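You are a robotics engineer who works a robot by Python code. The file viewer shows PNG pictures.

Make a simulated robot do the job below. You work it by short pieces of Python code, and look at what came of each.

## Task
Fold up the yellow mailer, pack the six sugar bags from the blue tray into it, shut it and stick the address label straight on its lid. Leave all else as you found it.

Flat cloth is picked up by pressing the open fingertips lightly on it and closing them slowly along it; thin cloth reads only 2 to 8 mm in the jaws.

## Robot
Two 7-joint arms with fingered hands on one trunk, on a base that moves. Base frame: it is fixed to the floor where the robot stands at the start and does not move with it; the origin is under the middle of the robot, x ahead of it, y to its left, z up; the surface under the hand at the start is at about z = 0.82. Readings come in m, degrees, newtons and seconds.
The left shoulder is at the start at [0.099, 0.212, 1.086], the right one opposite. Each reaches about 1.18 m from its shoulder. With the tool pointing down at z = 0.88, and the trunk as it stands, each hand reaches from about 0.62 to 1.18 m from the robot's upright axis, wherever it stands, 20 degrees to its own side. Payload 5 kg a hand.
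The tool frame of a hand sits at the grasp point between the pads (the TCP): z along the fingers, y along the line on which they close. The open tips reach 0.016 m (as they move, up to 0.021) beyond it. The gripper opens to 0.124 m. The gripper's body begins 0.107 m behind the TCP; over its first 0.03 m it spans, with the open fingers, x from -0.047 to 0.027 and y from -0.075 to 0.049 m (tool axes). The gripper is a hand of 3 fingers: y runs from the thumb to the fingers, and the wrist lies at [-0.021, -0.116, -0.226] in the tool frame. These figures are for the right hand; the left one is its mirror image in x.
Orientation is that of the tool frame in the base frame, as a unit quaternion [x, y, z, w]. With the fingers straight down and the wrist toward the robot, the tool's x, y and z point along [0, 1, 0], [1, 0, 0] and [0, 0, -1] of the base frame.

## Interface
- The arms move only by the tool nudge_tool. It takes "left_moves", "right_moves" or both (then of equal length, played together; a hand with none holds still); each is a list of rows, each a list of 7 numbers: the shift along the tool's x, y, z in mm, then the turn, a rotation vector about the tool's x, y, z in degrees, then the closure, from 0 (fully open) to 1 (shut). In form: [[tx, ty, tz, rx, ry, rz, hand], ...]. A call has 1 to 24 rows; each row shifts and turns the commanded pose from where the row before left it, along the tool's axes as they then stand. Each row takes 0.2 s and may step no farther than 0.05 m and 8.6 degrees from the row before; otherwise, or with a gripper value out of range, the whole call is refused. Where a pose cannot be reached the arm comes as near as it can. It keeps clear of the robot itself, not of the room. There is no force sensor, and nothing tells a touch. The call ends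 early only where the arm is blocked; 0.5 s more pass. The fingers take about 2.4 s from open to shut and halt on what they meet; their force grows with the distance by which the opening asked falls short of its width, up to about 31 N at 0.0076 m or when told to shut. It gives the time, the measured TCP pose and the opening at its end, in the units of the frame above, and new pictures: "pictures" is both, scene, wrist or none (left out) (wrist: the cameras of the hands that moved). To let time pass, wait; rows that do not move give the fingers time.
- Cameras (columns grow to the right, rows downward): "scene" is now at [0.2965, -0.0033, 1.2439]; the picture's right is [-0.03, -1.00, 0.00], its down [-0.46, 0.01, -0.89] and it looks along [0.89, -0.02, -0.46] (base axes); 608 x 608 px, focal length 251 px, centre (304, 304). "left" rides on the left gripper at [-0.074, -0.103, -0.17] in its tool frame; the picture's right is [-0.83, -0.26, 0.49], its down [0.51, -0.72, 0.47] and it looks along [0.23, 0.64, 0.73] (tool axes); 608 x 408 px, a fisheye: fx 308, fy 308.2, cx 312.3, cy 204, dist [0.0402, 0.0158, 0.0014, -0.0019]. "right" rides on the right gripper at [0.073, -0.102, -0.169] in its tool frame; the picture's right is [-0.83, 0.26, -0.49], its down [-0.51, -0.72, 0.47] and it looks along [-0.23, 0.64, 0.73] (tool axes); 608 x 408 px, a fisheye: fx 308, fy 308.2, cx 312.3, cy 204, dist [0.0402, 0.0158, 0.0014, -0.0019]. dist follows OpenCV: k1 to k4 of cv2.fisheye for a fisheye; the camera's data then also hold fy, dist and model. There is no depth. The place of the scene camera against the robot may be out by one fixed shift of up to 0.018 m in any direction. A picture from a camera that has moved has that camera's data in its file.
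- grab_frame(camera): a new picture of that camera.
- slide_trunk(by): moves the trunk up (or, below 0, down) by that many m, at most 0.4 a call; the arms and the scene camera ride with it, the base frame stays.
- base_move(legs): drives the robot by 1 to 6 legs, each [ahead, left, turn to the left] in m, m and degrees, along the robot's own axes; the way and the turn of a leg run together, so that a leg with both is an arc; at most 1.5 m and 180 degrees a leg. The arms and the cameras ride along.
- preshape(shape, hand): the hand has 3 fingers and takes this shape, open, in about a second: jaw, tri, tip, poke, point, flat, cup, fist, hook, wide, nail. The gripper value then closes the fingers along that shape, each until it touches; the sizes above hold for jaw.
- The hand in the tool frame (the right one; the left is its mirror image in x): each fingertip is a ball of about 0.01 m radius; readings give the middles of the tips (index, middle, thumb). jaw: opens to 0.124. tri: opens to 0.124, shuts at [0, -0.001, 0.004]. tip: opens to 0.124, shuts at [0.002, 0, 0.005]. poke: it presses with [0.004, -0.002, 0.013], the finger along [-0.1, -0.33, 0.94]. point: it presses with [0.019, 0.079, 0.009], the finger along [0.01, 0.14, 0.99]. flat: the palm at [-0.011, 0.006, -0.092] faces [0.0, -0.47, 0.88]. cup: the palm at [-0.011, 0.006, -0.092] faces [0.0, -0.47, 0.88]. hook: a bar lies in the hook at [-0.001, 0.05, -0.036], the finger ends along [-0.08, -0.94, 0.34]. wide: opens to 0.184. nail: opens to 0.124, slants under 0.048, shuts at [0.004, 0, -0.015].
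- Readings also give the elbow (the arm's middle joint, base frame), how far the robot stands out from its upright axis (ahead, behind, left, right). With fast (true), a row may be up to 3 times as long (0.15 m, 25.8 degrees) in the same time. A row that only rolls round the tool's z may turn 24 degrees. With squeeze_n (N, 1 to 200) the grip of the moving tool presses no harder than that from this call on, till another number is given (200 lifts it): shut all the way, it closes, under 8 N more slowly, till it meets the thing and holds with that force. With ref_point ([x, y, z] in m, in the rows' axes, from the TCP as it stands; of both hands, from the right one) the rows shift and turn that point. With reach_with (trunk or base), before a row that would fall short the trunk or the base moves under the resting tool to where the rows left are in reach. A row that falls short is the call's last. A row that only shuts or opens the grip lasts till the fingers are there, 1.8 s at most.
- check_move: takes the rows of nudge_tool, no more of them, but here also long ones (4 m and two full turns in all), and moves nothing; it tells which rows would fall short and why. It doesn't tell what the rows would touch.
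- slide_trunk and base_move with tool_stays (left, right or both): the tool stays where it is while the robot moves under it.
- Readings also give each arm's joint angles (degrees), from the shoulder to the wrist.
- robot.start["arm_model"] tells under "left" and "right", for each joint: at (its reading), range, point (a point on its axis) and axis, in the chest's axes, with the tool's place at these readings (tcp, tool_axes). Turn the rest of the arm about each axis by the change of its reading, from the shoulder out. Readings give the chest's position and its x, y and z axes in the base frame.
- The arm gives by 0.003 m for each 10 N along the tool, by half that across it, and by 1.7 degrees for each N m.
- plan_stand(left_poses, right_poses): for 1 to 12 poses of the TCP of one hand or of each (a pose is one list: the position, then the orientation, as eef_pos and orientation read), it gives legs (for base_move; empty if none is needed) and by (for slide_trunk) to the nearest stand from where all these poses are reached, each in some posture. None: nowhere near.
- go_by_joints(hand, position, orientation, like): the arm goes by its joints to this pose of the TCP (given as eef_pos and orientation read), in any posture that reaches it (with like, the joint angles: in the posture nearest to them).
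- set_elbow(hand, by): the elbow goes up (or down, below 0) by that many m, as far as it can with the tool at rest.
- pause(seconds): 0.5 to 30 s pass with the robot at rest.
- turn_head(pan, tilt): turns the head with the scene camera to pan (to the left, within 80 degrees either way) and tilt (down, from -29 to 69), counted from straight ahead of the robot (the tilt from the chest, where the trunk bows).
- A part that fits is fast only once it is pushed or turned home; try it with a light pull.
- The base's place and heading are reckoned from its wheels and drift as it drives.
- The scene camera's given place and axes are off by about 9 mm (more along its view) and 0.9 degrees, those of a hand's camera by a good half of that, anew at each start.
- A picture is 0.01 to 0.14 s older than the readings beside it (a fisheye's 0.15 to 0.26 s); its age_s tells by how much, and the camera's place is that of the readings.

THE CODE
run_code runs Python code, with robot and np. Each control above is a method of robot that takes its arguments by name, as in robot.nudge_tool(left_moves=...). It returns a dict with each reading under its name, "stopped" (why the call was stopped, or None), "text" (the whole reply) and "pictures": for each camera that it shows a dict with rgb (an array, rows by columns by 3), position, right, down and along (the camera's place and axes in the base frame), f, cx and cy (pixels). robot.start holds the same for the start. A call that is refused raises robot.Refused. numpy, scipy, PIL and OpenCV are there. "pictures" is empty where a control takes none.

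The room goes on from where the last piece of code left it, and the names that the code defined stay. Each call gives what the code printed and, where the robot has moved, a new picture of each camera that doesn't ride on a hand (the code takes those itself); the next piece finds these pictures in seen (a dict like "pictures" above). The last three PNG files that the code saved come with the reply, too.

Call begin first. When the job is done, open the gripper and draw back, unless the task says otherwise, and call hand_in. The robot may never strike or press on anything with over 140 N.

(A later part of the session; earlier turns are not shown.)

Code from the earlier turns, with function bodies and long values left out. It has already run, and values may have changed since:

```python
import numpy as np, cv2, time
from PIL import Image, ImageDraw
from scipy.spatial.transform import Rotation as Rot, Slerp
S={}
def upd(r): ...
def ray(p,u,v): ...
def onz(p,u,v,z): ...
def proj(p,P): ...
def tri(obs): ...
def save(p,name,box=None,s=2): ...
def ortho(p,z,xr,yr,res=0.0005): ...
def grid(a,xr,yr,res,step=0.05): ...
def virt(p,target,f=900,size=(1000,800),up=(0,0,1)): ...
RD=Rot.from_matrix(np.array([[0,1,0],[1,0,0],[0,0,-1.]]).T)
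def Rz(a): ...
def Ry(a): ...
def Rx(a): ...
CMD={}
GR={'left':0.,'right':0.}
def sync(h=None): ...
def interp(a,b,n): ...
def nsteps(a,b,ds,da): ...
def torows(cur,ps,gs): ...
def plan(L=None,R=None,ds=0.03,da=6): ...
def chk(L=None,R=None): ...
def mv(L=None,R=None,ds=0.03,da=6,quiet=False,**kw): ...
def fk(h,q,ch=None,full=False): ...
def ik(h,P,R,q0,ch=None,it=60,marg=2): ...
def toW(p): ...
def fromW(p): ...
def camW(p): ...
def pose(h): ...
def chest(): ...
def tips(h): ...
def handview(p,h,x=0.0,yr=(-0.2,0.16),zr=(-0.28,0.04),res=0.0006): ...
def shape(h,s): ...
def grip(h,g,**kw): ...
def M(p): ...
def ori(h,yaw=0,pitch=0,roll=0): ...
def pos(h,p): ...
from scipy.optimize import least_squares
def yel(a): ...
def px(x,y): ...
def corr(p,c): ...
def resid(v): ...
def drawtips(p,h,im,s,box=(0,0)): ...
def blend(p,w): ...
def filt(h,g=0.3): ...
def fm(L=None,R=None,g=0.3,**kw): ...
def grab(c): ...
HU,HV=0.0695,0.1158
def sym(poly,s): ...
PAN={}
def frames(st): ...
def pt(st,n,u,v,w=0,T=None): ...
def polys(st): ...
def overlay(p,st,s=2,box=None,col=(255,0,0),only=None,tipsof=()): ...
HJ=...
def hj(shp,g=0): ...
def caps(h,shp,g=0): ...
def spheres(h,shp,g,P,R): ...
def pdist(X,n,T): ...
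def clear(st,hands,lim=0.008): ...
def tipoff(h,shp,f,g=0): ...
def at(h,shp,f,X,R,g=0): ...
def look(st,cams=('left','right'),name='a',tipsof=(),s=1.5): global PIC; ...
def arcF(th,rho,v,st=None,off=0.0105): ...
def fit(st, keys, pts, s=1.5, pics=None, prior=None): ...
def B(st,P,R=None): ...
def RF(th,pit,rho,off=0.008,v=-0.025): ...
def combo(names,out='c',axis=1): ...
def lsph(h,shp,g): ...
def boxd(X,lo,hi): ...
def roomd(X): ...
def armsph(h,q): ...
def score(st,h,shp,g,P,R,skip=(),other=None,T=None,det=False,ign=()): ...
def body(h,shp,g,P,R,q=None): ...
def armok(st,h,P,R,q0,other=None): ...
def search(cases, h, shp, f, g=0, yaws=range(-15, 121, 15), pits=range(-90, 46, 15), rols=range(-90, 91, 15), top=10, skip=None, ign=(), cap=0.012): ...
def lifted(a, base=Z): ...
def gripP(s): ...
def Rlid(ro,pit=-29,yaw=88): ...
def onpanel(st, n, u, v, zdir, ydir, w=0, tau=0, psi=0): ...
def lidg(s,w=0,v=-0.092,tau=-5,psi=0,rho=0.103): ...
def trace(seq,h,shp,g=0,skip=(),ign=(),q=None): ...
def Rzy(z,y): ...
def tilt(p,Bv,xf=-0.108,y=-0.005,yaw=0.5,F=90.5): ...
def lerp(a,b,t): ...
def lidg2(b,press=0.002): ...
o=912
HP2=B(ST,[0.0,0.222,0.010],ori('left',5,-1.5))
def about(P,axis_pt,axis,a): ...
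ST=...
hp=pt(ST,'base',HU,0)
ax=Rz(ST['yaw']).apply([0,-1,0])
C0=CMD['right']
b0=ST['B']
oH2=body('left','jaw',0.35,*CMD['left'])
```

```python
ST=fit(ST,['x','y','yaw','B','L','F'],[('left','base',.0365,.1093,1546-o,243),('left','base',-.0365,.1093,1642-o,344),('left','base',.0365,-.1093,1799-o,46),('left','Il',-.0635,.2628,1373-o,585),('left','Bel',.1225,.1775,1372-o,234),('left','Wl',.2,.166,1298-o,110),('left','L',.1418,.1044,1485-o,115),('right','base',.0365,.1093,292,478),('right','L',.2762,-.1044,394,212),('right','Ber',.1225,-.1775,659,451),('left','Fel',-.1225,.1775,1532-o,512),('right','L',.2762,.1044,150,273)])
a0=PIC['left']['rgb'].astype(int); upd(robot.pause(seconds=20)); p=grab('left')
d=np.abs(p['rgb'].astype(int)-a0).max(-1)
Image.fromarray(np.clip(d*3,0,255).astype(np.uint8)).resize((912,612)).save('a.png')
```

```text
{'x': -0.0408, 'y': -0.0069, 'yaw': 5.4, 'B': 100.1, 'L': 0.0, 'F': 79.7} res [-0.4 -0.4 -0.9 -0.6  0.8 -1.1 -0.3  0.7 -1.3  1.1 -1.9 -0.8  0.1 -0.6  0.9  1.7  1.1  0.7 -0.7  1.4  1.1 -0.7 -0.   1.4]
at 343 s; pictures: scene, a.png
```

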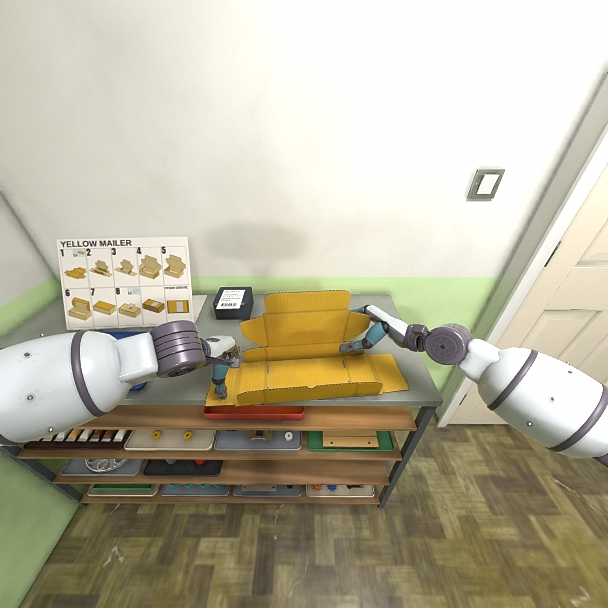

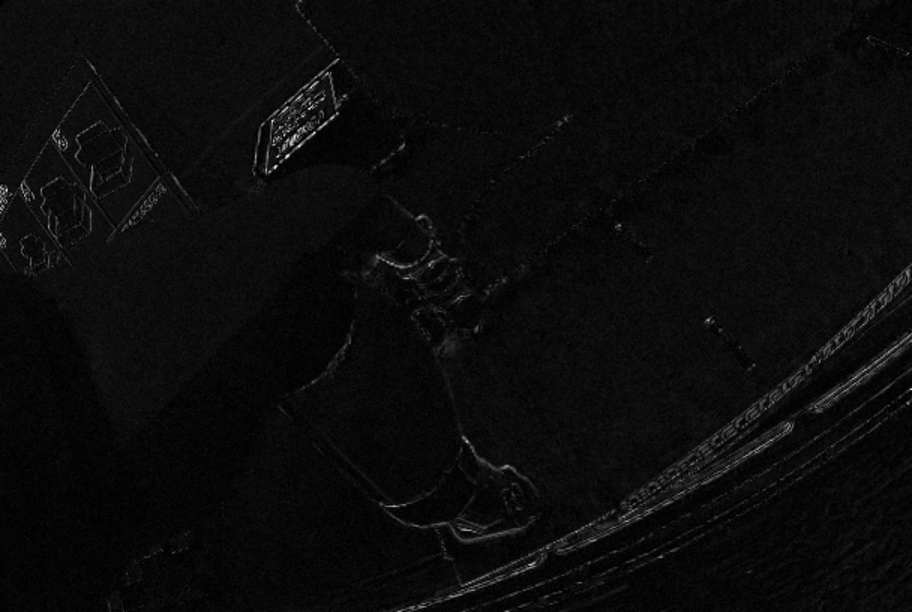

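```python
src8=r'''
from scipy.ndimage import distance_transform_edt, map_coordinates, gaussian_filter
def occl(p,X,st,T,own,extra=0.003):
    o=p['position']; D=X-o; L=np.linalg.norm(D,axis=1); vis=np.ones(len(X),bool)
    for n in PAN:
        Rm,t=T[n][:3,:3],T[n][:3,3]; ol=(o-t)@Rm; dl=D@Rm
        with np.errstate(divide='ignore',invalid='ignore'): k=-ol[2]/dl[:,2]
        Q=ol[:2]+k[:,None]*dl[:,:2]; P=np.array(PAN[n][3])
        sg=np.array([(b-a)[0]*(Q-a)[:,1]-(b-a)[1]*(Q-a)[:,0] for a,b in zip(P,np.roll(P,-1,0))])
        vis&=~(((sg>=0).all(0)|(sg<=0).all(0))&(k>0)&(k*L<L-0.004)&(own!=n))
    for h in ('left','right'):
        Y,r=p['body'][h]; V=Y-o; keep=np.linalg.norm(V,axis=1)>r+0.012; V=V[keep]; r=r[keep]
        U=D/L[:,None]; a=U@V.T; d2=(V**2).sum(1)[None]-a**2
        vis&=~((d2<(r*1.15+extra)[None]**2)&(a>0)&(a<L[:,None]+0.005)).any(1)
    return vis
def hbody(h):
    P,R=pose(h); shp=S[h+'_shape']; shp=shp if any(k[0]==shp for k in HJ) else 'jaw'
    X0,r,N=lsph(h,shp,GR[h]); m=N!='cam'; A,ar=armsph(h,S[h+'_joint angles']); return np.r_[P+R.apply(X0[m]),A],np.r_[r[m],ar]
_grab0=grab if '_grab0' not in globals() else _grab0
def grab(c):
    p=_grab0(c); p['body']={h:hbody(h) for h in ('left','right')}; return p
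FREE=[]
def _mkfree():
    for n,(par,hp,ax,P) in PAN.items():
        if n=='base' or n[0]=='S': continue
        P=np.array(P); c=P.mean(0)
        for a,b in zip(P,np.roll(P,-1,0)):
            Ln=np.linalg.norm(b-a)
            for t in (np.arange(int(Ln/0.006)+1)+0.5)/(int(Ln/0.006)+1):
                q=a+t*(b-a); nr=np.array([(b-a)[1],-(b-a)[0]])/Ln
                if nr@(q-c)<0: nr=-nr
                z=np.array([[*(q+0.0008*nr),0]]); I={k:np.eye(4) for k in PAN}
                if min(pdist(z,k,I)[0] for k in PAN if k!=n)>-0.0008: FREE.append((n,q,(b-a)/Ln))
    for su in (1,-1):
        for sv in (1,-1):
            for u in (.026,.031,.036,.041,.046): FREE.append(('base',np.array([su*u,sv*.1093]),np.array([1.,0])))
_mkfree(); FN=np.array([f[0] for f in FREE]); FQ=np.array([[*f[1],0,1] for f in FREE]); FD=np.array([[*f[2],0,0] for f in FREE])
def fpts(st):
    T=frames(st); M=np.array([T[n] for n in FN]); return np.einsum('nij,nj->ni',M,FQ)[:,:3],np.einsum('nij,nj->ni',M,FD)[:,:3],T
def autofit(st,keys,pics=None,rng=(14,9,5,3),quiet=False,ign=()):
    pics=pics or PIC; sc=np.array([0.001 if k in ('x','y','z') else 1. for k in keys]); v=np.array([st.get(k,0) for k in keys])/sc; v0=v.copy()
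    G={}
    for c,p in pics.items():
        a=p['rgb'].astype(np.float32); s=0.6 if c=='scene' else 0.9
        G[c]=(gaussian_filter(np.log(a[...,0]+15),s),gaussian_filter((a[...,0]-a[...,2])/(a[...,0]+a[...,2]+20),s))
    def mk(v): t=dict(st); t.update(zip(keys,v*sc)); return t
    for R_ in rng:
        X,Dv,T=fpts(mk(v)); ob=[]
        for c,p in pics.items():
            H,W=p['rgb'].shape[:2]; uv=proj(p,X); tn=proj(p,X+0.001*Dv)-uv; ln=np.linalg.norm(tn,axis=1); tn/=ln[:,None]+1e-9; nr=np.c_[tn[:,1],-tn[:,0]]
            ok=occl(p,X,mk(v),T,FN)&(uv[:,0]>8)&(uv[:,0]<W-8)&(uv[:,1]>8)&(uv[:,1]<H-8)&(ln>0.15)&~np.isin(FN,ign)
            Rr=R_*(0.5 if c=='scene' else 1); ks=np.arange(-Rr-2,Rr+2.01,0.5); Pk=uv[ok][:,None]+ks[None,:,None]*nr[ok][:,None]
            if not ok.any(): continue
            A=map_coordinates(G[c][0],[Pk[...,1],Pk[...,0]],order=1,mode='nearest'); Y=map_coordinates(G[c][1],[Pk[...,1],Pk[...,0]],order=1,mode='nearest')
            gy=np.abs(Y[:,6:]-Y[:,:-6]); ridge=np.maximum(np.minimum(A[:,6:],A[:,:-6])-A[:,3:-3],0); step=np.abs(A[:,6:]-A[:,:-6])
            isy=np.maximum(Y[:,6:],Y[:,:-6])>0.38
            sc_=(gy*1.5+ridge*2+0.4*step)*isy*np.exp(-0.5*(ks[3:-3]/Rr)**2); k=sc_.argmax(1); good=sc_.max(1)>0.12
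            idx=np.where(ok)[0][good]; ob.append((p,idx,uv[idx]+ks[3:-3][k[good]][:,None]*nr[idx],nr[idx]))
        def f(v):
            X=fpts(mk(v))[0]; return np.concatenate([((proj(p,X[i])-t)*n).sum(1) for p,i,t,n in ob]+[(v-v0)*0.03])
        so=least_squares(f,v,loss='cauchy',f_scale=max(1.2,R_/4),max_nfev=15); v=so.x
    t=dict(st); t.update({k:round(float(x),4 if k in ('x','y','z') else 1) for k,x in zip(keys,v*sc)})
    if not quiet:
        e=so.fun[:-len(keys)]; sd=np.sqrt(np.diag(np.linalg.inv(so.jac.T@so.jac+1e-6*np.eye(len(keys)))))
        print({k:t[k] for k in keys},'n',len(e),'med px %.2f'%np.median(np.abs(e)),'weak:',[k for k,s_ in zip(keys,sd) if s_>2])
    return t
def show(st,name='a',tipsof=(),s=1.5,both=False):
    ims=[]
    for c in PIC:
        if c=='scene':
            uv=proj(PIC[c],[st.get('x',0)+0.03,st.get('y',0),0.07]).astype(int); b=(uv[0]-130,uv[1]-87,uv[0]+130,uv[1]+87); f=lambda t:np.array(overlay(PIC[c],t,s*608/260,b,tipsof=tipsof).resize((int(608*s),int(408*s))))
        else: f=lambda t:np.array(overlay(PIC[c],t,s,tipsof=tipsof if t is not None else ()))
        ims.append(np.vstack([f(None),f(st)]) if both else f(st))
    Image.fromarray(np.hstack(ims)).save(name+'.png')
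def see(keys,cams=('left','right'),name='a',tipsof=(),both=False,extra=(),**kw):
    global PIC,ST
    PIC={c:grab(c) for c in cams}; allp=dict(PIC); allp.update({c:grab(c) for c in extra})
    if keys: ST=autofit(ST,keys,allp,**kw)
    show(ST,name,tipsof,both=both)
'''
open('/workdir/h8.py','w').write(src8); exec(src8)
def thumbpush(b): return lidg(dict(ST,B=b),-0.021,psi=35,tau=8,v=-0.088)
mv(R=[thumbpush(b) for b in (100,92,85,78)],ds=0.008,da=3)
ST['B']=80; see(['x','y','yaw','B','L','F'])
mv(R=[lidg(dict(ST,B=91),0,psi=35,tau=8,v=-0.088)],ds=0.008,da=3)
ST['B']=91; see(['x','y','yaw','B','L','F'],name='b'); combo('ab',axis=0)
```

```text
right [ 0.0782 -0.0817  0.0981] err mm [-0.3  2.4  0.7] deg [ 0.2 -0.   0.1] w 0.0447 q [81.8, 40.5, -54.5, 83.6, 98.3, -54.1, 37.4]
{'x': -0.0407, 'y': -0.0074, 'yaw': 5.4, 'B': 74.0, 'L': 6.2, 'F': 80.3} n 284 med px 0.67 weak: []
right [ 0.0326 -0.0878  0.1036] err mm [ 0.9  1.2 -0.1] deg [ 0.2 -0.2  0. ] w 0.0433 q [72.7, 48.0, -51.0, 98.3, 93.0, -37.1, 30.1]
{'x': -0.0405, 'y': -0.008, 'yaw': 5.5, 'B': 94.4, 'L': -3.2, 'F': 80.5} n 356 med px 0.50 weak: []
at 348 s; pictures: scene, c.png
```

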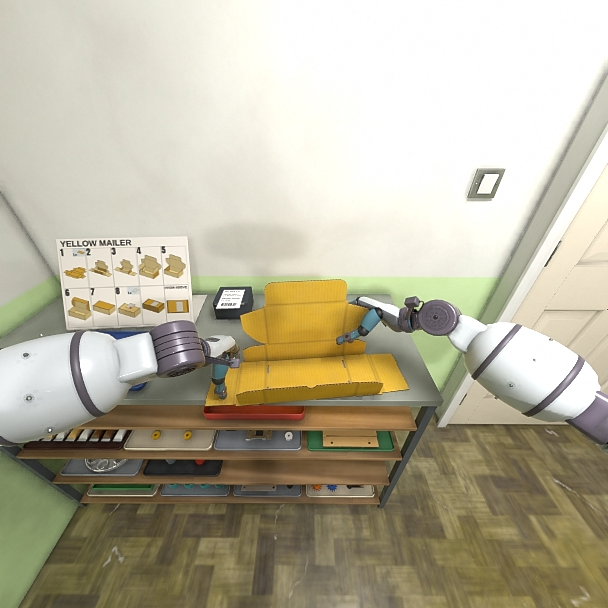

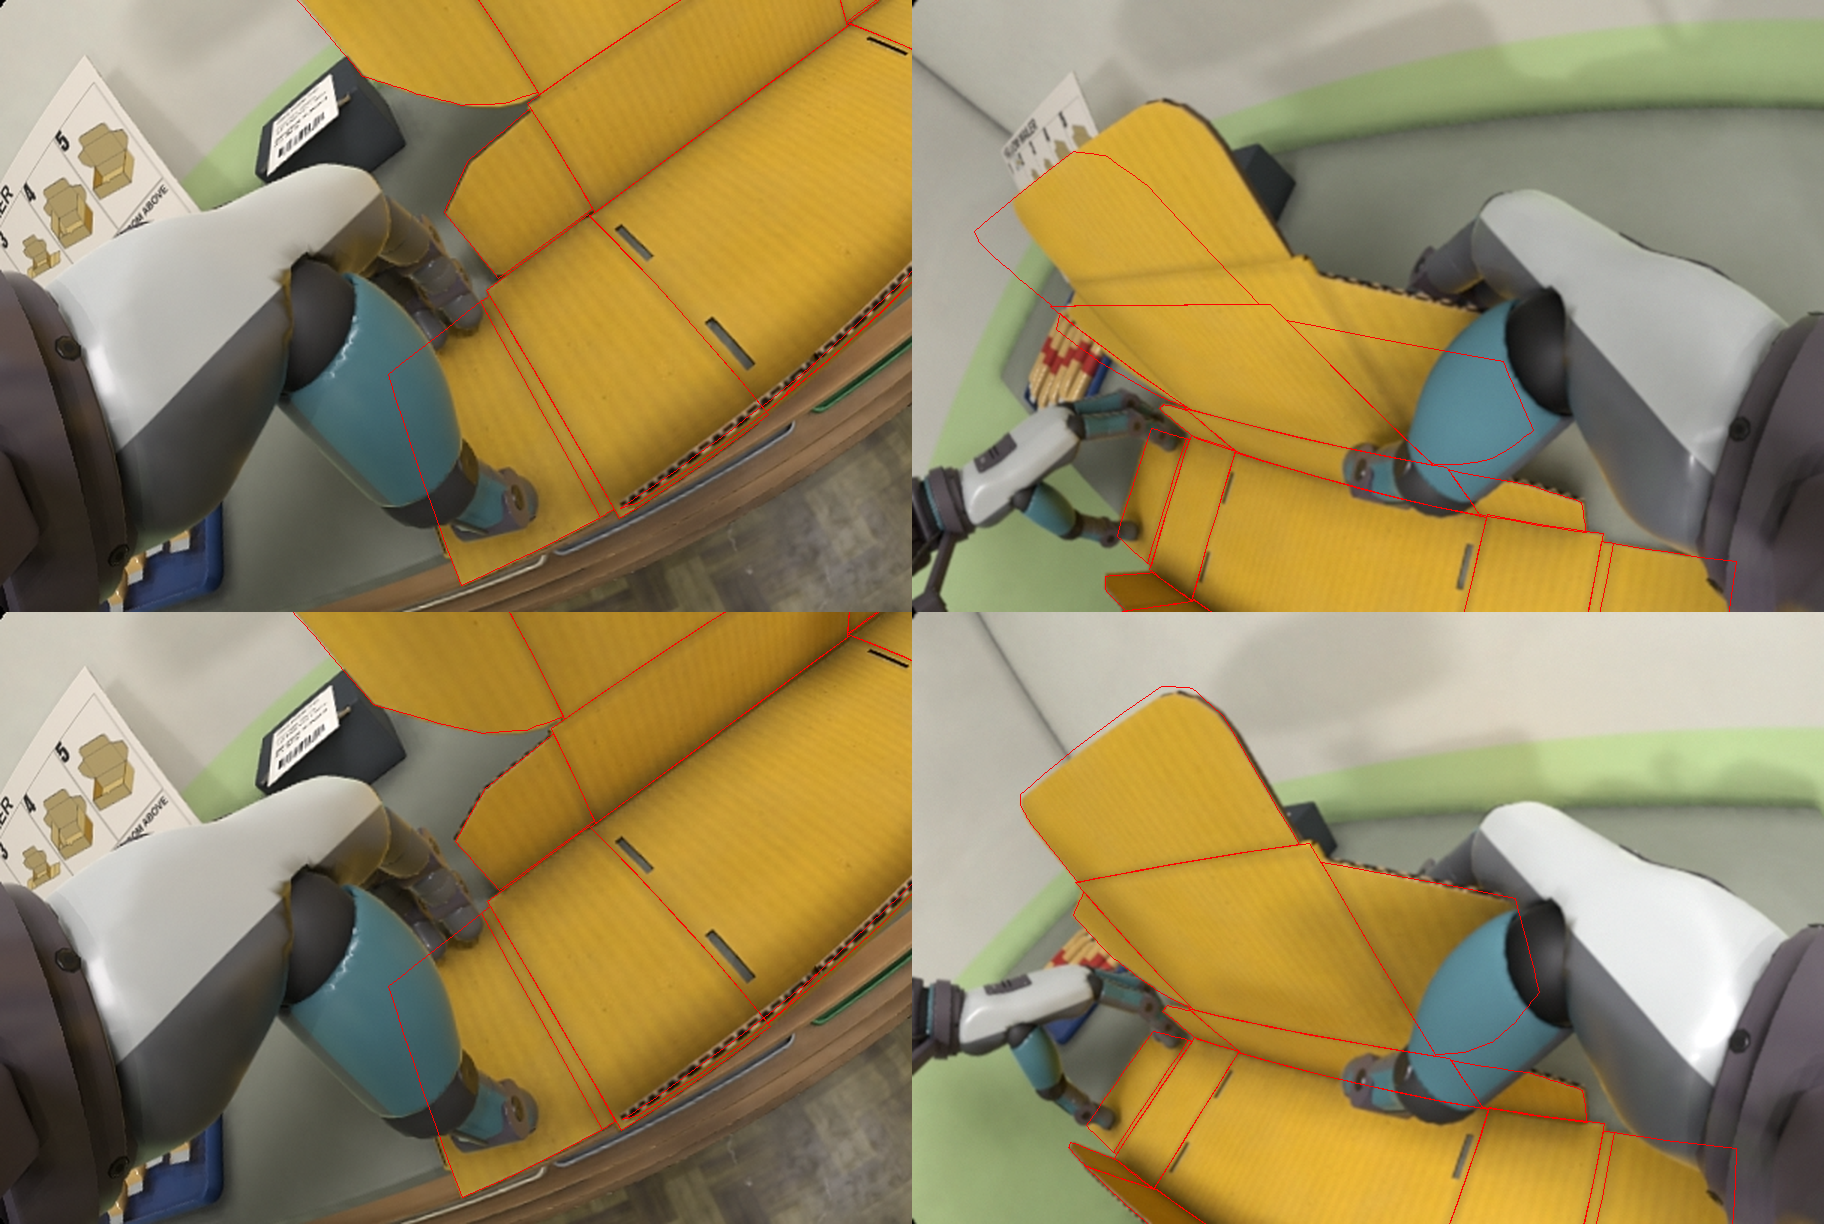

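```python
ST['L']=0
mv(R=[thumbpush(b) for b in (92,85,78,71)],ds=0.008,da=3)
mv(R=[lidg(dict(ST,B=86),0,psi=35,tau=8,v=-0.088)],ds=0.008,da=3)
ST.update(B=88,L=-4)
P,R=CMD['right']; fm(R=[(P+R.apply([0,0,-0.11]),R)])
see(['x','y','yaw','B','L','F'])
```

```text
right [ 0.0896 -0.0828  0.091 ] err mm [-0.6  1.  -0.6] deg [ 0.2 -0.  -0.2] w 0.0437 q [84.6, 38.0, -56.1, 77.7, 100.5, -59.5, 39.3]
right [ 0.0433 -0.0858  0.1044] err mm [-0.9  2.4  0.7] deg [ 0.1 -0.1 -0.1] w 0.0457 q [77.7, 45.6, -53.5, 93.1, 95.6, -46.5, 36.4]
right [ 0.072  -0.1742  0.1651] err mm [-0.4  1.   0.1] deg [ 0.1  0.  -0.1] w 0.0457 q [81.4, 48.9, -48.9, 87.1, 104.3, -54.9, 29.1]
{'x': -0.0407, 'y': -0.0078, 'yaw': 5.5, 'B': 86.8, 'L': -4.0, 'F': 80.4} n 348 med px 0.52 weak: []
at 354 s; pictures: scene, a.png
```

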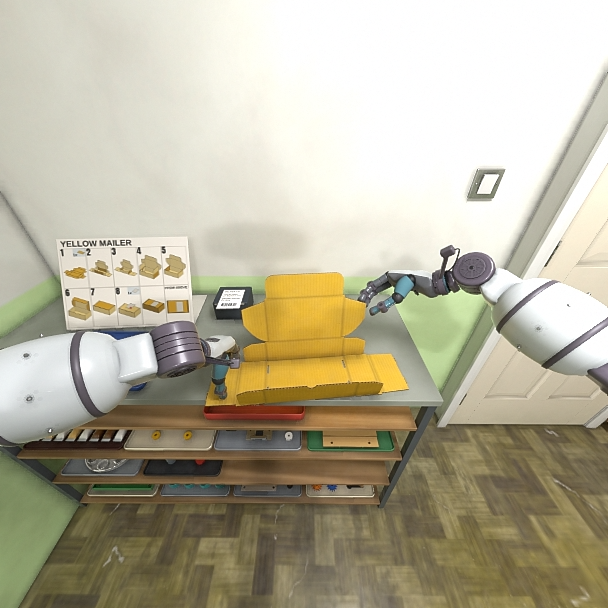

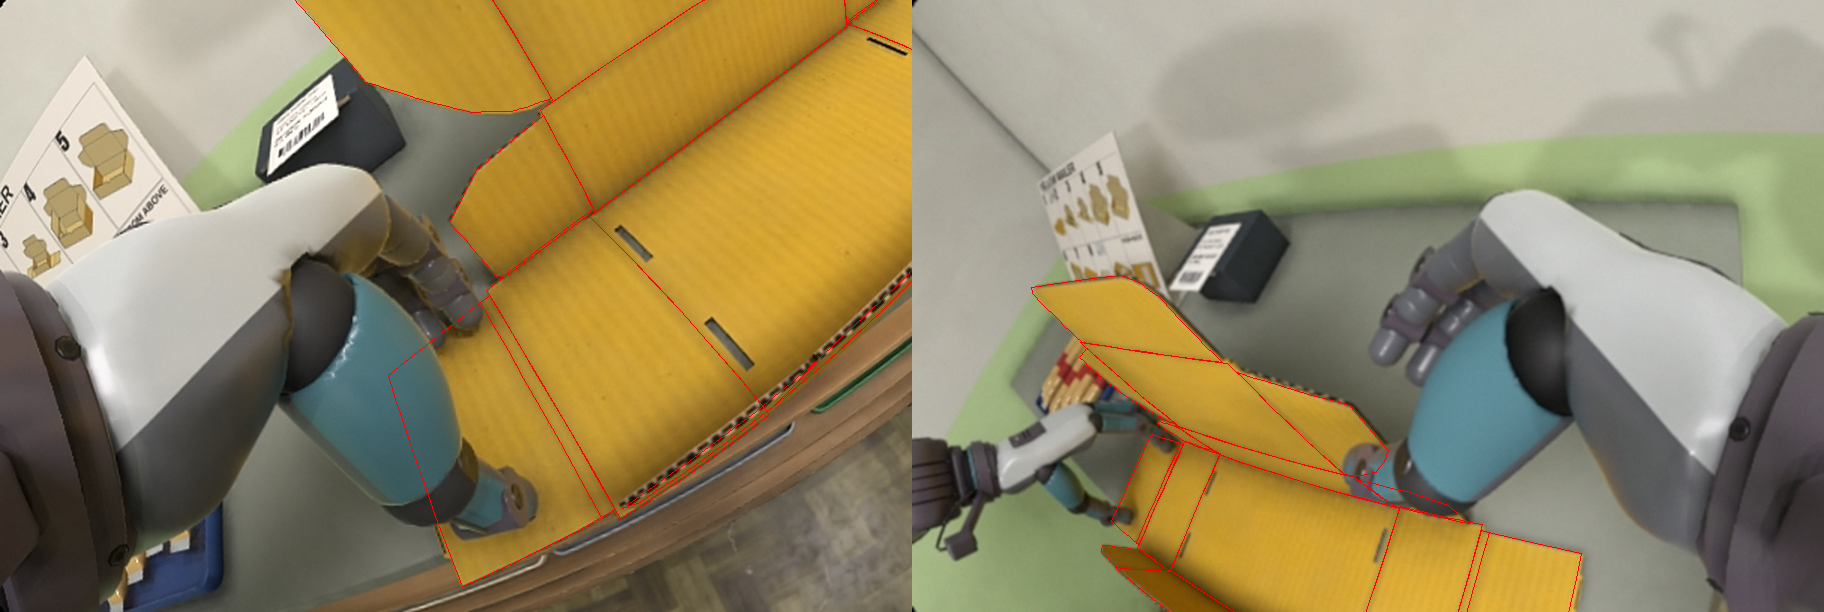

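```python
HP3=B(ST,[0.008,0.032,0.010],ori('left',76,-1.5)); oH3=body('left','jaw',0.1,*HP3)
print(score(dict(ST,F=122),'left','jaw',0.1,HP3[0]+[0,0,0.025],HP3[1]),score(dict(ST,F=122),'left','jaw',0.1,*HP3,ign=('base',),skip=('i3','m3','t3')),clear(dict(ST,F=122),{'left':('jaw',0.1,*HP3)},0.015))
# jaws round both right ears, hand coming from the side
def earpose(st,v,z,el,pit=0,h='right',u=0):
    s=1 if h=='right' else -1
    return B(st,[u,-s*v,z],Rx(s*el)*Ry(pit)*RD)
sE=dict(ST,F=88)
for el in (45,60,75):
    print(el, earpose(sE,0.16,0.04,el)[1].apply([0,0,1]))
    trace([('wide',sE,earpose(sE,0.15,0.03,el),oH3)],'right','wide',0)
    trace([('g%.1f'%g,dict(sE,Fer=a,Ber=a),earpose(sE,v,0.036,el),oH3) for g,v,a in ((0.1,0.16,15),(0.5,0.15,55),(0.65,0.125,90),(0.55,0.085,125))],'right','jaw',0.55,ign=('Fer','Ber'))
```

```text
(np.float64(0.011584277155367393), 't2-F') (np.float64(-0.004626856168260966), 't3-room') ['l.t3-base -7', 'l.t1-F 10', 'l.t3-Ol 9', 'l.t3-table -5']
45 [-0.0678  0.7039 -0.7071]
wide -5 t2-Fer arm 125  [ 68.  59. -56. 107.  76. -32.  44.]
g0.1 10 m3-Or arm 131  [ 68.  59. -55. 107.  78. -33.  43.]
g0.5 10 m3-Or arm 131  [ 68.  59. -55. 108.  76. -33.  45.]
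g0.7 10 m3-Or arm 131  [ 68.  57. -56. 109.  71. -34.  49.]
g0.6 6 t2-F arm 131  [ 68.  53. -56. 110.  64. -36.  56.]
60 [-0.083  0.862 -0.5  ]
wide -2 t2-Fer arm 75  [ 58.  56. -47. 102. 102. -28.  23.]
g0.1 9 m3-Or arm 81  [ 58.  56. -46. 102. 104. -29.  22.]
g0.5 9 m3-Or arm 81  [ 59.  56. -47. 102. 102. -28.  24.]
g0.7 9 m3-Or arm 81  [ 60.  55. -49. 104.  97. -26.  29.]
g0.6 6 t2-F arm 81  [ 63.  53. -53. 106.  88. -24.  39.]
75 [-0.0926  0.9615 -0.2588]
wide -12 wrist-room arm 18  [ 48.  49. -35.  96. 123. -33.   5.]
g0.1 -2 wrist-room arm 25  [ 48.  50. -34.  96. 124. -33.   5.]
g0.5 -6 wrist-room arm 24  [ 49.  49. -35.  97. 123. -32.   6.]
g0.7 -8 wrist-room arm 24  [ 50.  49. -37.  98. 121. -30.   8.]
g0.6 -7 wrist-room arm 25  [ 52.  48. -42. 100. 116. -25.  12.]
at 354 s; pictures: none, as the robot has not moved
```

```python
mv(L=[(CMD['left'][0]+[0,0,0.02],None)])
fm(R=[([-0.02,-0.30,0.2],Rzy([0,1,-0.8],[1,0,0])),([-0.18,-0.24,0.14],ori('right',15,-15))])
grip('right',0); shape('right','flat')
fm(L=[(CMD['left'][0]+[0,0,0.10],None,0.1),(HP3[0]+[-0.01,0.08,0.11],Rz(ST['yaw'])*ori('left',60,-1.5)),(HP3[0]+[0,0,0.11],HP3[1]),(HP3[0]+[0,0,0.015],HP3[1])])
mv(L=[HP3],ds=0.005)
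def RF(th,pit,rho,off=0.008,v=0.028): return at('right','flat','m',arcF(th,rho,v,off=off),Rz(ST['yaw'])*ori('right',0,pit))
oH3=body('left','jaw',0.1,*HP3)
trace([(th,dict(ST,F=th),RF(th,pit,.053),oH3) for th,pit in ((80,-15),(100,-10),(121,-3))],'right','flat',skip=('m3',))
see(['x','y','yaw','B','L','F'],cams=('left','scene'))
```

```text
left [-0.0546  0.208   0.0302] err mm [-2.4 -1.2  0.2] deg [-0.  -0.  -0.2] w 0.0788 q [87.7, 59.7, -75.4, 122.3, 36.2, -70.6, 67.4]
right [-0.1758 -0.2415  0.1399] err mm [ 4.2 -1.5 -0.1] deg [0.6 0.6 0.2] w 0.0457 q [66.7, 79.1, -49.6, 143.8, 35.5, -56.7, 58.2]
left [-0.0371  0.025   0.0242] err mm [-1.3  0.1 -0.8] deg [-0.  -0.1 -0. ] w 0.113 q [93.6, 43.1, -77.9, 103.6, 80.4, -51.8, -13.8]
left [-0.0367  0.0241  0.0149] err mm [-0.9 -0.7  4.9] deg [ 0.1 -0.3  0.1] w 0.1123 q [92.8, 42.8, -78.0, 103.1, 79.7, -51.1, -14.2]
80 9 i3-F arm 233  [ 58.  33. -74. 140. -11. -98.  70.]
100 10 i3-F arm 205  [  61.   31.  -69.  139.   -1. -101.   68.]
121 10 i3-F arm 172  [  63.   29.  -64.  136.   10. -104.   66.]
{'x': -0.0389, 'y': -0.0101, 'yaw': 3.8, 'B': 86.1, 'L': -3.2, 'F': 81.7} n 579 med px 0.38 weak: []
at 367 s; pictures: scene, a.png
```

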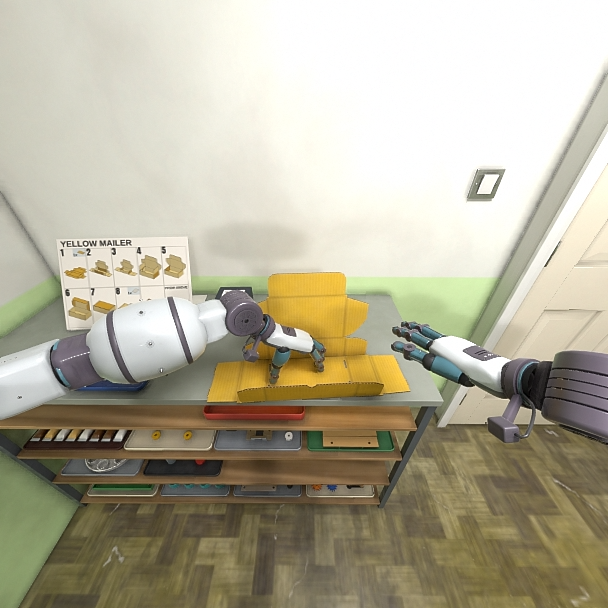

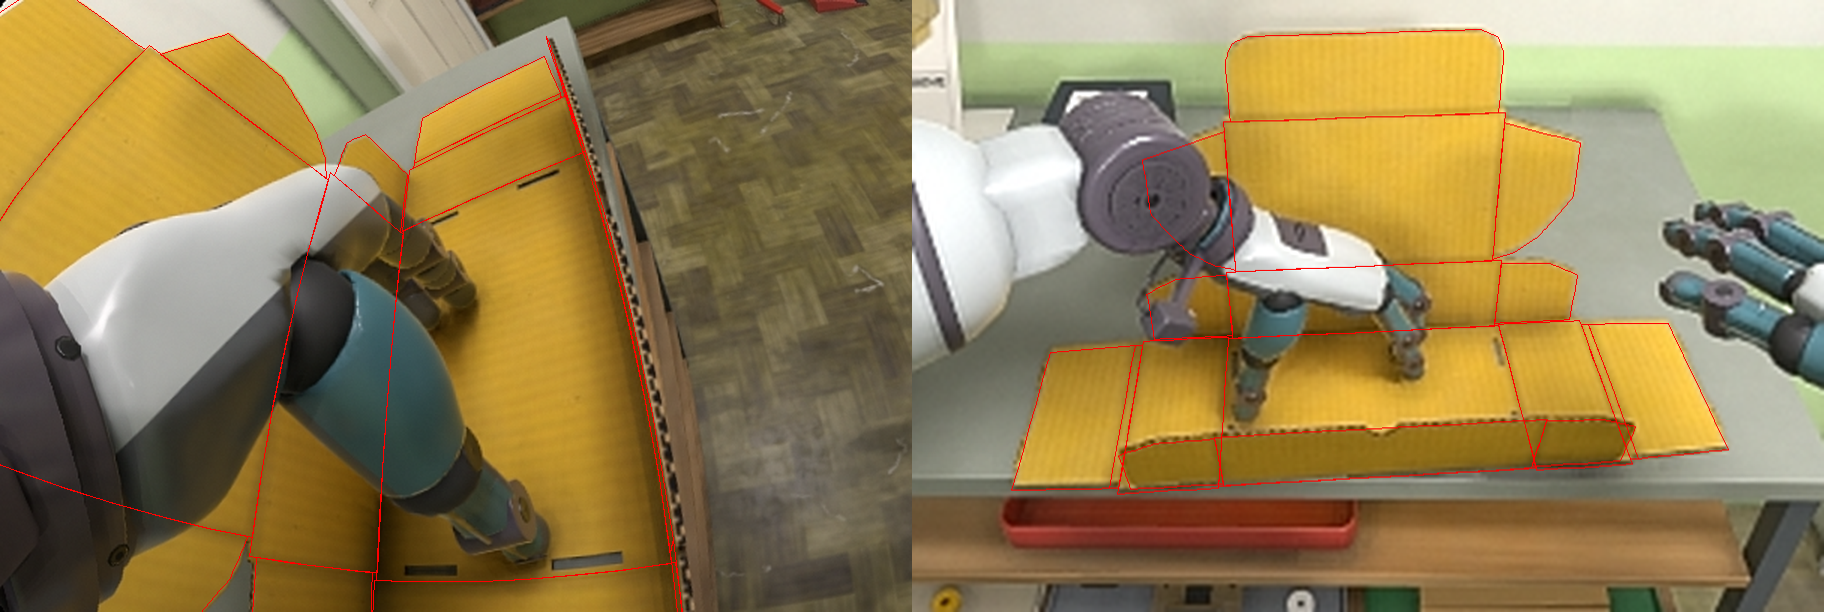

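```python
def RF(th,pit,rho=.053,off=0.008,v=0.028): return at('right','flat','m',arcF(th,rho,v,off=off),Rz(ST['yaw'])*ori('right',15,pit))
trace([(th,dict(ST,F=th),RF(th,pit),oH3) for th,pit in ((80,-3),(100,0),(121,3))],'right','flat',skip=('m3',))
fm(R=[at('right','flat','m',[-0.13,-0.12,0.12],ori('right',20,0)),at('right','flat','m',[-0.145,0.015,0.10],ori('right',19,-3)),RF(80,-3,off=0.022)])
mv(R=[RF(82,-3),RF(92,-1),RF(102,0),RF(112,2),RF(121,3)],ds=0.008,da=3); upd(robot.pause(seconds=0.7))
ST['F']=121; see(['x','y','yaw','F'],cams=('left',))
mv(R=[RF(110,2),RF(98,0),RF(85,-3,off=0.02)],ds=0.008,da=3)
ST['F']=88; see(['x','y','yaw','F','B','L'],cams=('left',),name='b',extra=('scene',)); combo('ab')
```

```text
80 10 m2-F arm 224 IKFAIL [ 66.  40. -67. 142.  18. -92.  61.]
100 13 m3-F arm 206  [ 69.  39. -65. 140.  24. -93.  60.]
121 14 m3-F arm 185  [ 71.  38. -64. 136.  29. -94.  58.]
right [-0.1763 -0.2403  0.1403] err mm [  91.1 -224.2  121.7] deg [  4.2 -10.9  -3.6] w 0.1191 q [66.5, 79.1, -49.7, 143.9, 35.3, -56.7, 58.3]
right [-0.1493 -0.1693  0.1244] err mm [  69.3 -155.9   91. ] deg [ 3.1 -7.1 -2.6] w 0.1191 q [74.8, 61.2, -52.9, 137.7, 43.2, -75.5, 52.3]
{'x': -0.0404, 'y': -0.0099, 'yaw': 3.9, 'F': 126.1} n 163 med px 0.41 weak: []
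right [-0.1847 -0.1703  0.1087] err mm [  77.9 -154.4   87.4] deg [ 2.7 -6.3 -2.4] w 0.1191 q [68.2, 65.2, -53.1, 143.7, 33.3, -70.7, 57.0]
{'x': -0.04, 'y': -0.0102, 'yaw': 3.7, 'F': 82.1, 'B': 85.4, 'L': -2.7} n 538 med px 0.48 weak: []
at 374 s; pictures: scene, c.png
```

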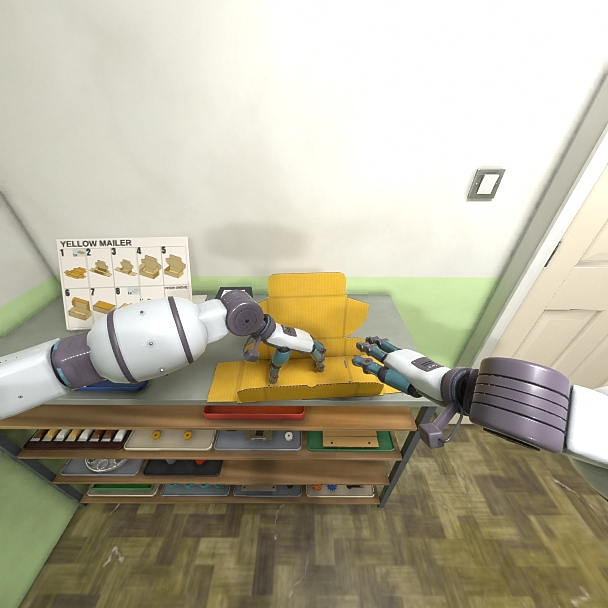

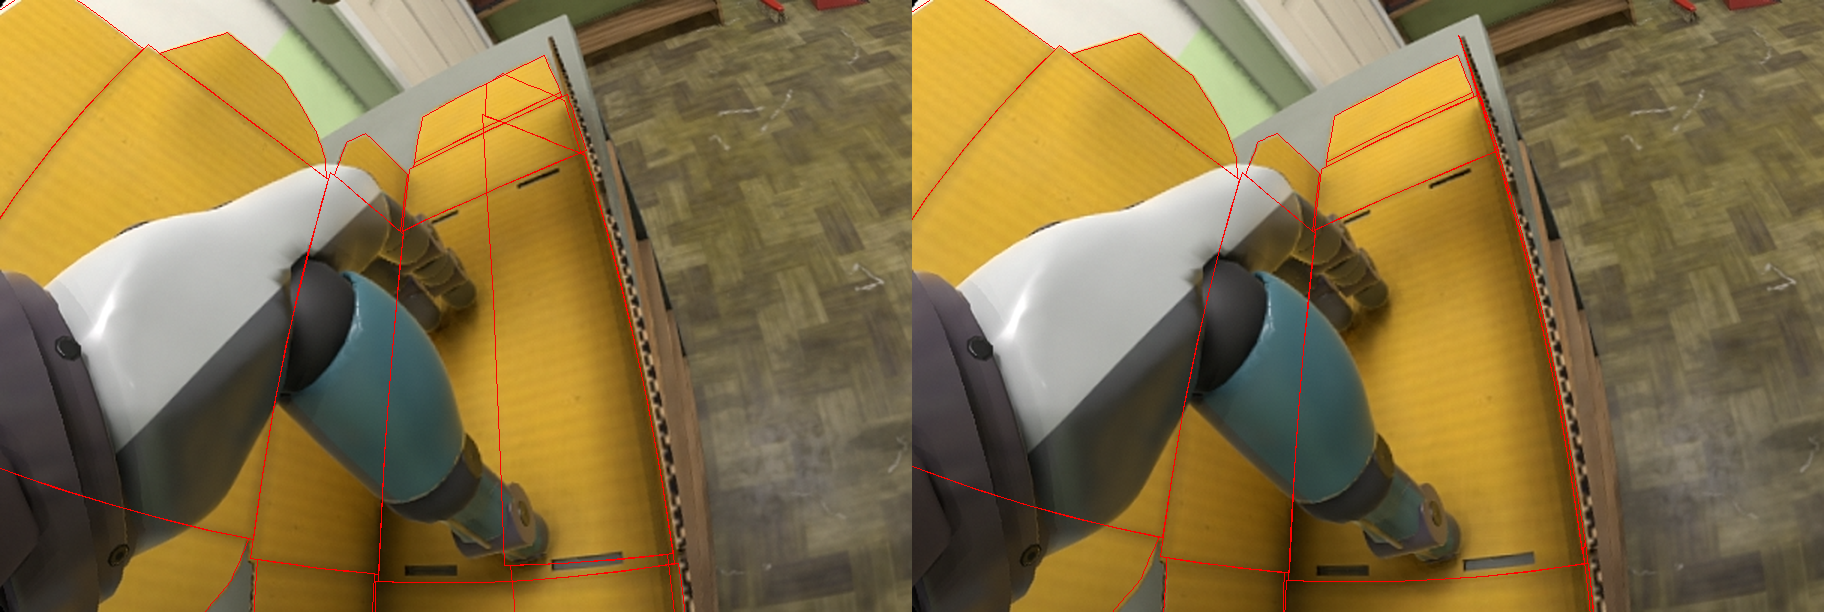

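```python
src9=r'''
class Short(Exception): pass
def mv(L=None,R=None,ds=0.03,da=6,quiet=False,tol=0.014,**kw):
    global LAST
    P,G=plan(L,R,ds,da); n=len(next(iter(P.values())))
    for i in range(0,n,24):
        a={h+'_moves':torows(CMD[h],P[h][i:i+24],G[h][i:i+24]) for h in P}
        c=robot.check_move(**a)
        if 'every row is in reach' not in c['text'] and not kw.get('reach_with'):
            raise Short('check: '+c['text'][:500])
        r=LAST=robot.nudge_tool(**a,**kw); upd(r)
        for h in P: CMD[h]=P[h][i:i+24][-1]; GR[h]=G[h][i:i+24][-1]
        extra=[l for l in r['text'].split('\n') if not l.startswith(('clock','left_','right_','trunk','robot x','stands','chest','head'))]
        if extra: print(extra)
        bad=[h for h in P if np.linalg.norm(pose(h)[0]-CMD[h][0])>tol]
        if r.get('stopped') or bad or any('short' in l for l in extra):
            for h in P: print(h,'err',(pose(h)[0]-CMD[h][0])*1000); sync(h)
            raise Short(str(r.get('stopped')))
    if not quiet:
        for h in P:
            p,q=pose(h); print(h,p,'err',np.round((p-CMD[h][0])*1000,1),np.round(np.degrees((q*CMD[h][1].inv()).as_rotvec()),1),'w',S[h+'_width'],'q',np.round(S[h+'_joint angles']).astype(int).tolist())
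    return True
'''
open('/workdir/h9.py','w').write(src9); exec(src9)
sync('right')
def RF(th,pit,rho=.053,off=0.008,v=0.028): return at('right','jaw','m',arcF(th,rho,v,off=off),Rz(ST['yaw'])*ori('right',10,pit),0.95)
for pit in (-25,-35):
    trace([(th,dict(ST,F=th),RF(th,pit),oH3) for th in (80,100,121)],'right','jaw',0.95,skip=('m3','i3'))
search([(dict(ST,F=th),arcF(th,.053,0.028,off=of),oH3) for th,of in ((80,0.022),(121,0.008))],'right','point','i',top=5,yaws=range(0,61,15),pits=range(-60,1,10),rols=(0,))
```

```text
80 -10 m2-F arm 176  [ 64.  35. -67. 135.  -6. -81.  63.]
100 -3 m2-F arm 161  [ 65.  35. -66. 133.  -5. -80.  63.]
121 4 m2-F arm 146  [ 66.  34. -66. 130.  -4. -78.  63.]
80 -7 m2-F arm 197  [ 58.  36. -68. 134. -22. -74.  66.]
100 0 m2-F arm 181  [ 59.  36. -67. 133. -20. -73.  66.]
121 7 m2-F arm 165  [ 60.  35. -66. 130. -19. -71.  66.]
point (0, -30, 0) clear 12 i2-F arm 204 [ 57.  36. -69. 134. -23. -84.  71.]
point (0, -40, 0) clear 12 i2-F arm 224 [ 50.  36. -69. 130. -39. -77.  74.]
point (0, -50, 0) clear 12 i2-F arm 225 [ 45.  35. -68. 125. -55. -70.  81.]
point (15, -40, 0) clear 11 i2-F arm 212 [ 48.  44. -62. 131. -30. -55.  71.]
point (0, -20, 0) clear 11 i2-F arm 184 [ 63.  35. -68. 135.  -7. -91.  69.]
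at 374 s; pictures: none, as the robot has not moved
```

```python
fm(R=[([-0.12,-0.17,0.17],ori('right',15,-10))])
shape('right','point')
def RF(th,pit=-28,rho=.053,off=0.008,v=0.028): return at('right','point','i',arcF(th,rho,v,off=off),Rz(ST['yaw'])*ori('right',0,pit))
fm(R=[at('right','point','i',[-0.10,-0.08,0.14],ori('right',4,-28)),at('right','point','i',[-0.142,0.012,0.11],ori('right',4,-28)),RF(81,off=0.022)])
mv(R=[RF(82),RF(92),RF(102),RF(112),RF(121)],ds=0.008,da=3); upd(robot.pause(seconds=0.7))
ST['F']=121; see(['x','y','yaw','F'],cams=('left',))
mv(R=[RF(110),RF(98),RF(85,off=0.02)],ds=0.008,da=3)
ST['F']=88; see(['x','y','yaw','F','B','L'],cams=('left',),name='b',extra=('scene',)); combo('ab')
```

```text
["right joints allow a turn about the tool's z of: [100.0, -230.0]"]
right [-0.1205 -0.1687  0.1709] err [-0.5  1.3  0.9] [0.3 0.1 0.1] w 0.1191 q [78, 60, -51, 137, 43, -76, 52]
Traceback (most recent call last):
  File "code60", line 5, in <module>
    fm(R=[at('right','point','i',[-0.10,-0.08,0.14],ori('right',4,-28)),at('right','point','i',[-0.142,0.012,0.11],ori('right',4,-28)),RF(81,off=0.022)])
    ~~^^^^^^^^^^^^^^^^^^^^^^^^^^^^^^^^^^^^^^^^^^^^^^^^^^^^^^^^^^^^^^^^^^^^^^^^^^^^^^^^^^^^^^^^^^^^^^^^^^^^^^^^^^^^^^^^^^^^^^^^^^^^^^^^^^^^^^^^^^^^^^^^^^^
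  File "code18", line 6, in fm
    ok=mv(L=L,R=R,**kw)
Short: check: right hand would fall short: row 3, 4, 5, 6, 7, 8 (row 3: joint 4 at its end (1 is at the shoulder); short by 0.018 m and 4.0 degrees; another posture of the arm reaches the last pose; with reach_with the robot looks for a place from which the rows are in reach)
right fingertips at the last pose, as now bent (base frame): [[0.667, -0.051, 0.877], [0.566, -0.107, 0.89], [0.616, -0.058, 0.884]]
at 376 s; pictures: scene
```

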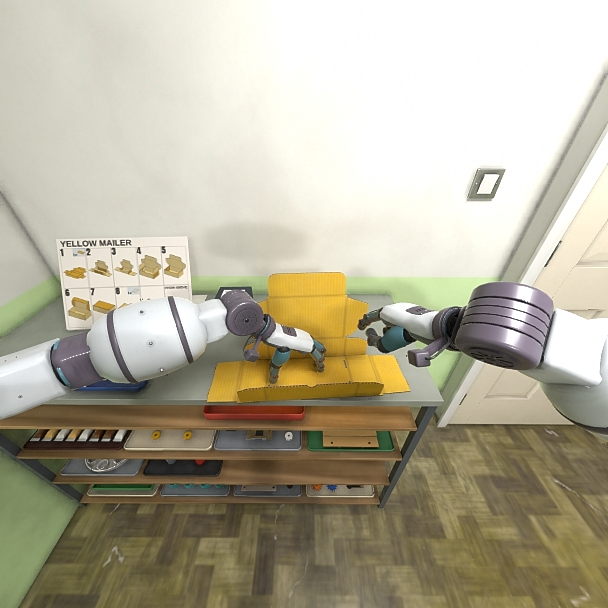

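```python
exec(src9.replace("'chest','head'))]","'chest','head','left joints allow','right joints allow'))]"))
print(tips('right')[0])
for y,p in ((4,-28),(4,-50),(4,0),(-10,-30),(50,-20),(70,-20)):
    out=[]
    for X in ([-0.10,-0.15,0.11],[-0.10,-0.08,0.11],[-0.11,-0.03,0.10],[-0.14,0.0,0.08],[-0.142,0.012,0.055]):
        q,e=ik('right',*at('right','point','i',X,ori('right',y,p)),S['right_joint angles']); out.append((round(q[3]),round(e,3)))
    print(y,p,out)
```

```text
[-0.0478 -0.1294  0.1872]
4 -28 [(142, np.float64(0.02)), (142, np.float64(0.013)), (142, np.float64(0.003)), (142, np.float64(0.002)), (140, np.float64(0.0))]
4 -50 [(137, np.float64(0.0)), (136, np.float64(0.0)), (134, np.float64(0.0)), (133, np.float64(0.0)), (130, np.float64(0.0))]
4 0 [(140, np.float64(0.0)), (139, np.float64(0.0)), (138, np.float64(0.0)), (140, np.float64(0.0)), (138, np.float64(0.0))]
-10 -30 [(142, np.float64(0.016)), (141, np.float64(0.0)), (139, np.float64(0.0)), (138, np.float64(0.0)), (135, np.float64(0.0))]
50 -20 [(126, np.float64(0.0)), (129, np.float64(0.0)), (130, np.float64(0.0)), (133, np.float64(0.0)), (132, np.float64(0.0))]
70 -20 [(113, np.float64(0.0)), (116, np.float64(0.0)), (118, np.float64(0.0)), (122, np.float64(0.0)), (121, np.float64(0.0))]
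at 376 s; pictures: none, as the robot has not moved
```

```python
RP=Rz(ST['yaw'])*ori('right',45,-35)
def RF(th,rho=.055,off=0.008,v=0.028): return at('right','point','i',arcF(th,rho,v,off=off),RP)
W_=[at('right','point','i',[-0.09,-0.13,0.16],RP),at('right','point','i',[-0.145,0.012,0.11],RP),RF(81,off=0.022)]
trace([('a',ST,w,oH3) for w in W_]+[(th,dict(ST,F=th),RF(th),oH3) for th in (82,100,121)],'right','point',skip=('i3',))
fm(R=W_)
mv(R=[RF(82),RF(92),RF(102),RF(112),RF(121)],ds=0.008,da=3); upd(robot.pause(seconds=0.7))
ST['F']=121; see(['x','y','yaw','F'],cams=('left',))
mv(R=[RF(110),RF(98),RF(85,off=0.02)],ds=0.008,da=3)
ST['F']=88; see(['x','y','yaw','F','B','L'],cams=('left',),name='b',extra=('scene',)); combo('ab')
```

```text
a 73 t2-Fer arm 221  [ 81.  78. -74. 127.  72.  -6.  -0.]
a 47 i2-F arm 186  [ 51.  58. -49. 134.  26. -27.  29.]
a 18 i2-F arm 160  [ 47.  56. -51. 129.  22. -21.  27.]
82 3 i2-F arm 147  [ 49.  56. -52. 128.  24. -21.  27.]
100 6 i2-F arm 149  [ 52.  55. -53. 126.  26. -21.  26.]
121 8 i2-F arm 136  [ 55.  54. -55. 123.  28. -20.  25.]
right [-0.1697 -0.0506  0.0072] err [-0.9 -2.  -0.5] [-0.1 -0.2 -0.1] w 0.1193 q [44, 55, -49, 129, 24, -22, 24]
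right [-0.1158 -0.0446  0.0085] err [1.3 0.7 0.4] [-0.  -0.4 -0. ] w 0.0 q [53, 53, -53, 123, 31, -20, 21]
{'x': -0.0402, 'y': -0.0099, 'yaw': 3.7, 'F': 122.0} n 167 med px 0.49 weak: []
right [-0.1622 -0.0493  0.0104] err [ 1.2 -1.3  0.5] [-0.  -0.1 -0. ] w 0.0 q [46, 55, -49, 128, 26, -22, 24]
{'x': -0.0396, 'y': -0.0102, 'yaw': 3.7, 'F': 91.8, 'B': 85.9, 'L': -3.2} n 586 med px 0.50 weak: []
at 385 s; pictures: scene, c.png
```

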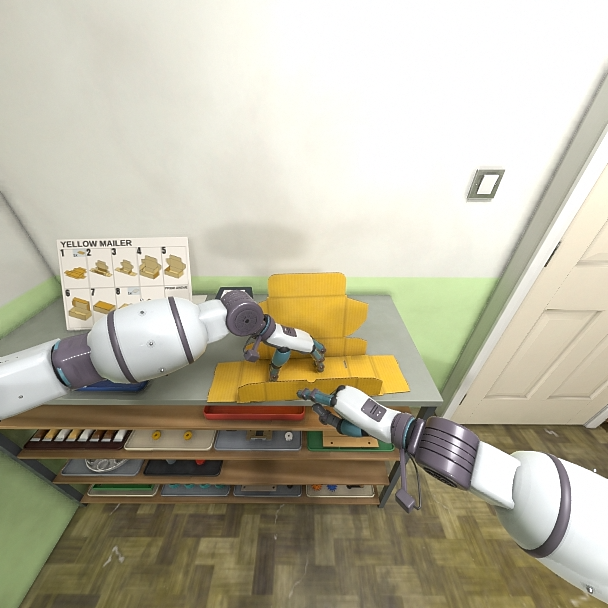

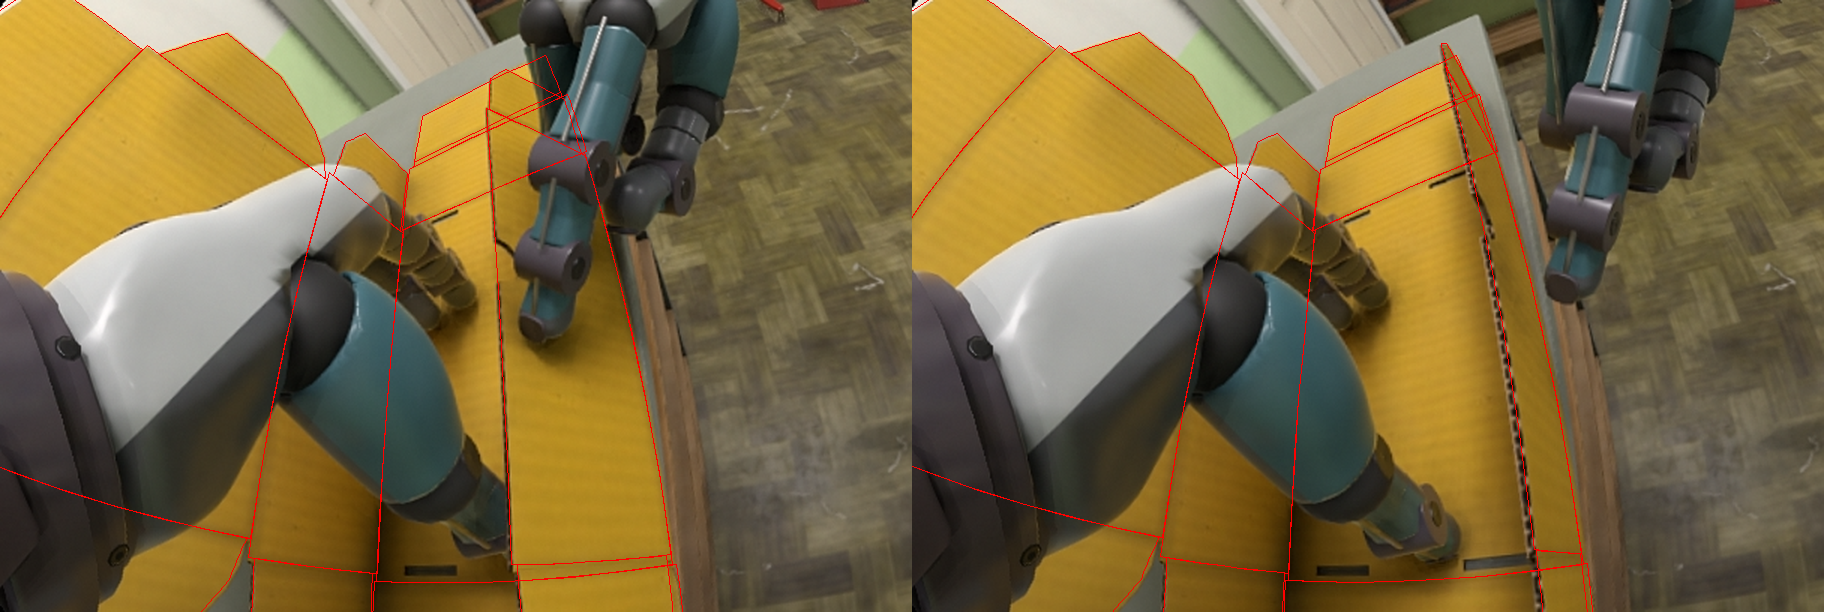

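```python
def earX(st,n,a,rho=0.052,hgt=0.036,off=0.0085):
    s=dict(st); s[n]=a; su=-1 if n[0]=='F' else 1; sv=1 if n[2]=='l' else -1
    return s,pt(s,n,su*(HU+hgt),sv*(0.112+rho),-off)
oH3=body('left','jaw',0.1,*CMD['left'])
for n,extra in (('Fer',{}),('Ber',{'Fer':90})):
    cases=[(*earX(dict(ST,**extra),n,a),oH3) for a in (0,40,80,123)]
    search(cases,'right','point','i',top=5,yaws=range(30,121,15),pits=range(-60,1,15),rols=range(-45,46,15),cap=0.006)
```

```text
point (90, -30, -30) clear 3 i2-Fer arm 76 [ 111.   60. -117.  101.   15.   27.   27.]
point (75, -30, -15) clear 2 i2-Fer arm 88 [ 119.   59. -128.  104.   25.   22.   33.]
point (105, -30, -45) clear 3 t2-Ir arm 52 [  99.   60. -103.   95.    8.   36.   19.]
point (60, -30, 0) clear 2 i2-Fer arm 87 [ 122.   59. -132.  106.   34.   19.   38.]
point (45, -30, 0) clear 1 i2-Fer arm 112 [ 80.  67. -82. 116.  46.  -6.  19.]
point (60, -15, 45) clear 3 i2-Ber arm 67 [ 86.  43. -72.  69. 140. -75. -49.]
point (75, -30, 30) clear 3 i2-Ber arm 46 [ 118.   30. -143.   61.   22.   76.   75.]
point (90, -30, 15) clear 2 i2-Ber arm 74 [ 120.   28. -143.   59.   18.   77.   65.]
point (75, -15, 30) clear 2 i2-Ber arm 109 [ 92.  41. -76.  67. 134. -78. -61.]
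point (60, 0, 45) clear 2 i2-Ber arm 121 [ 93.  43. -78.  71. 132. -76. -34.]
at 385 s; pictures: none, as the robot has not moved
```

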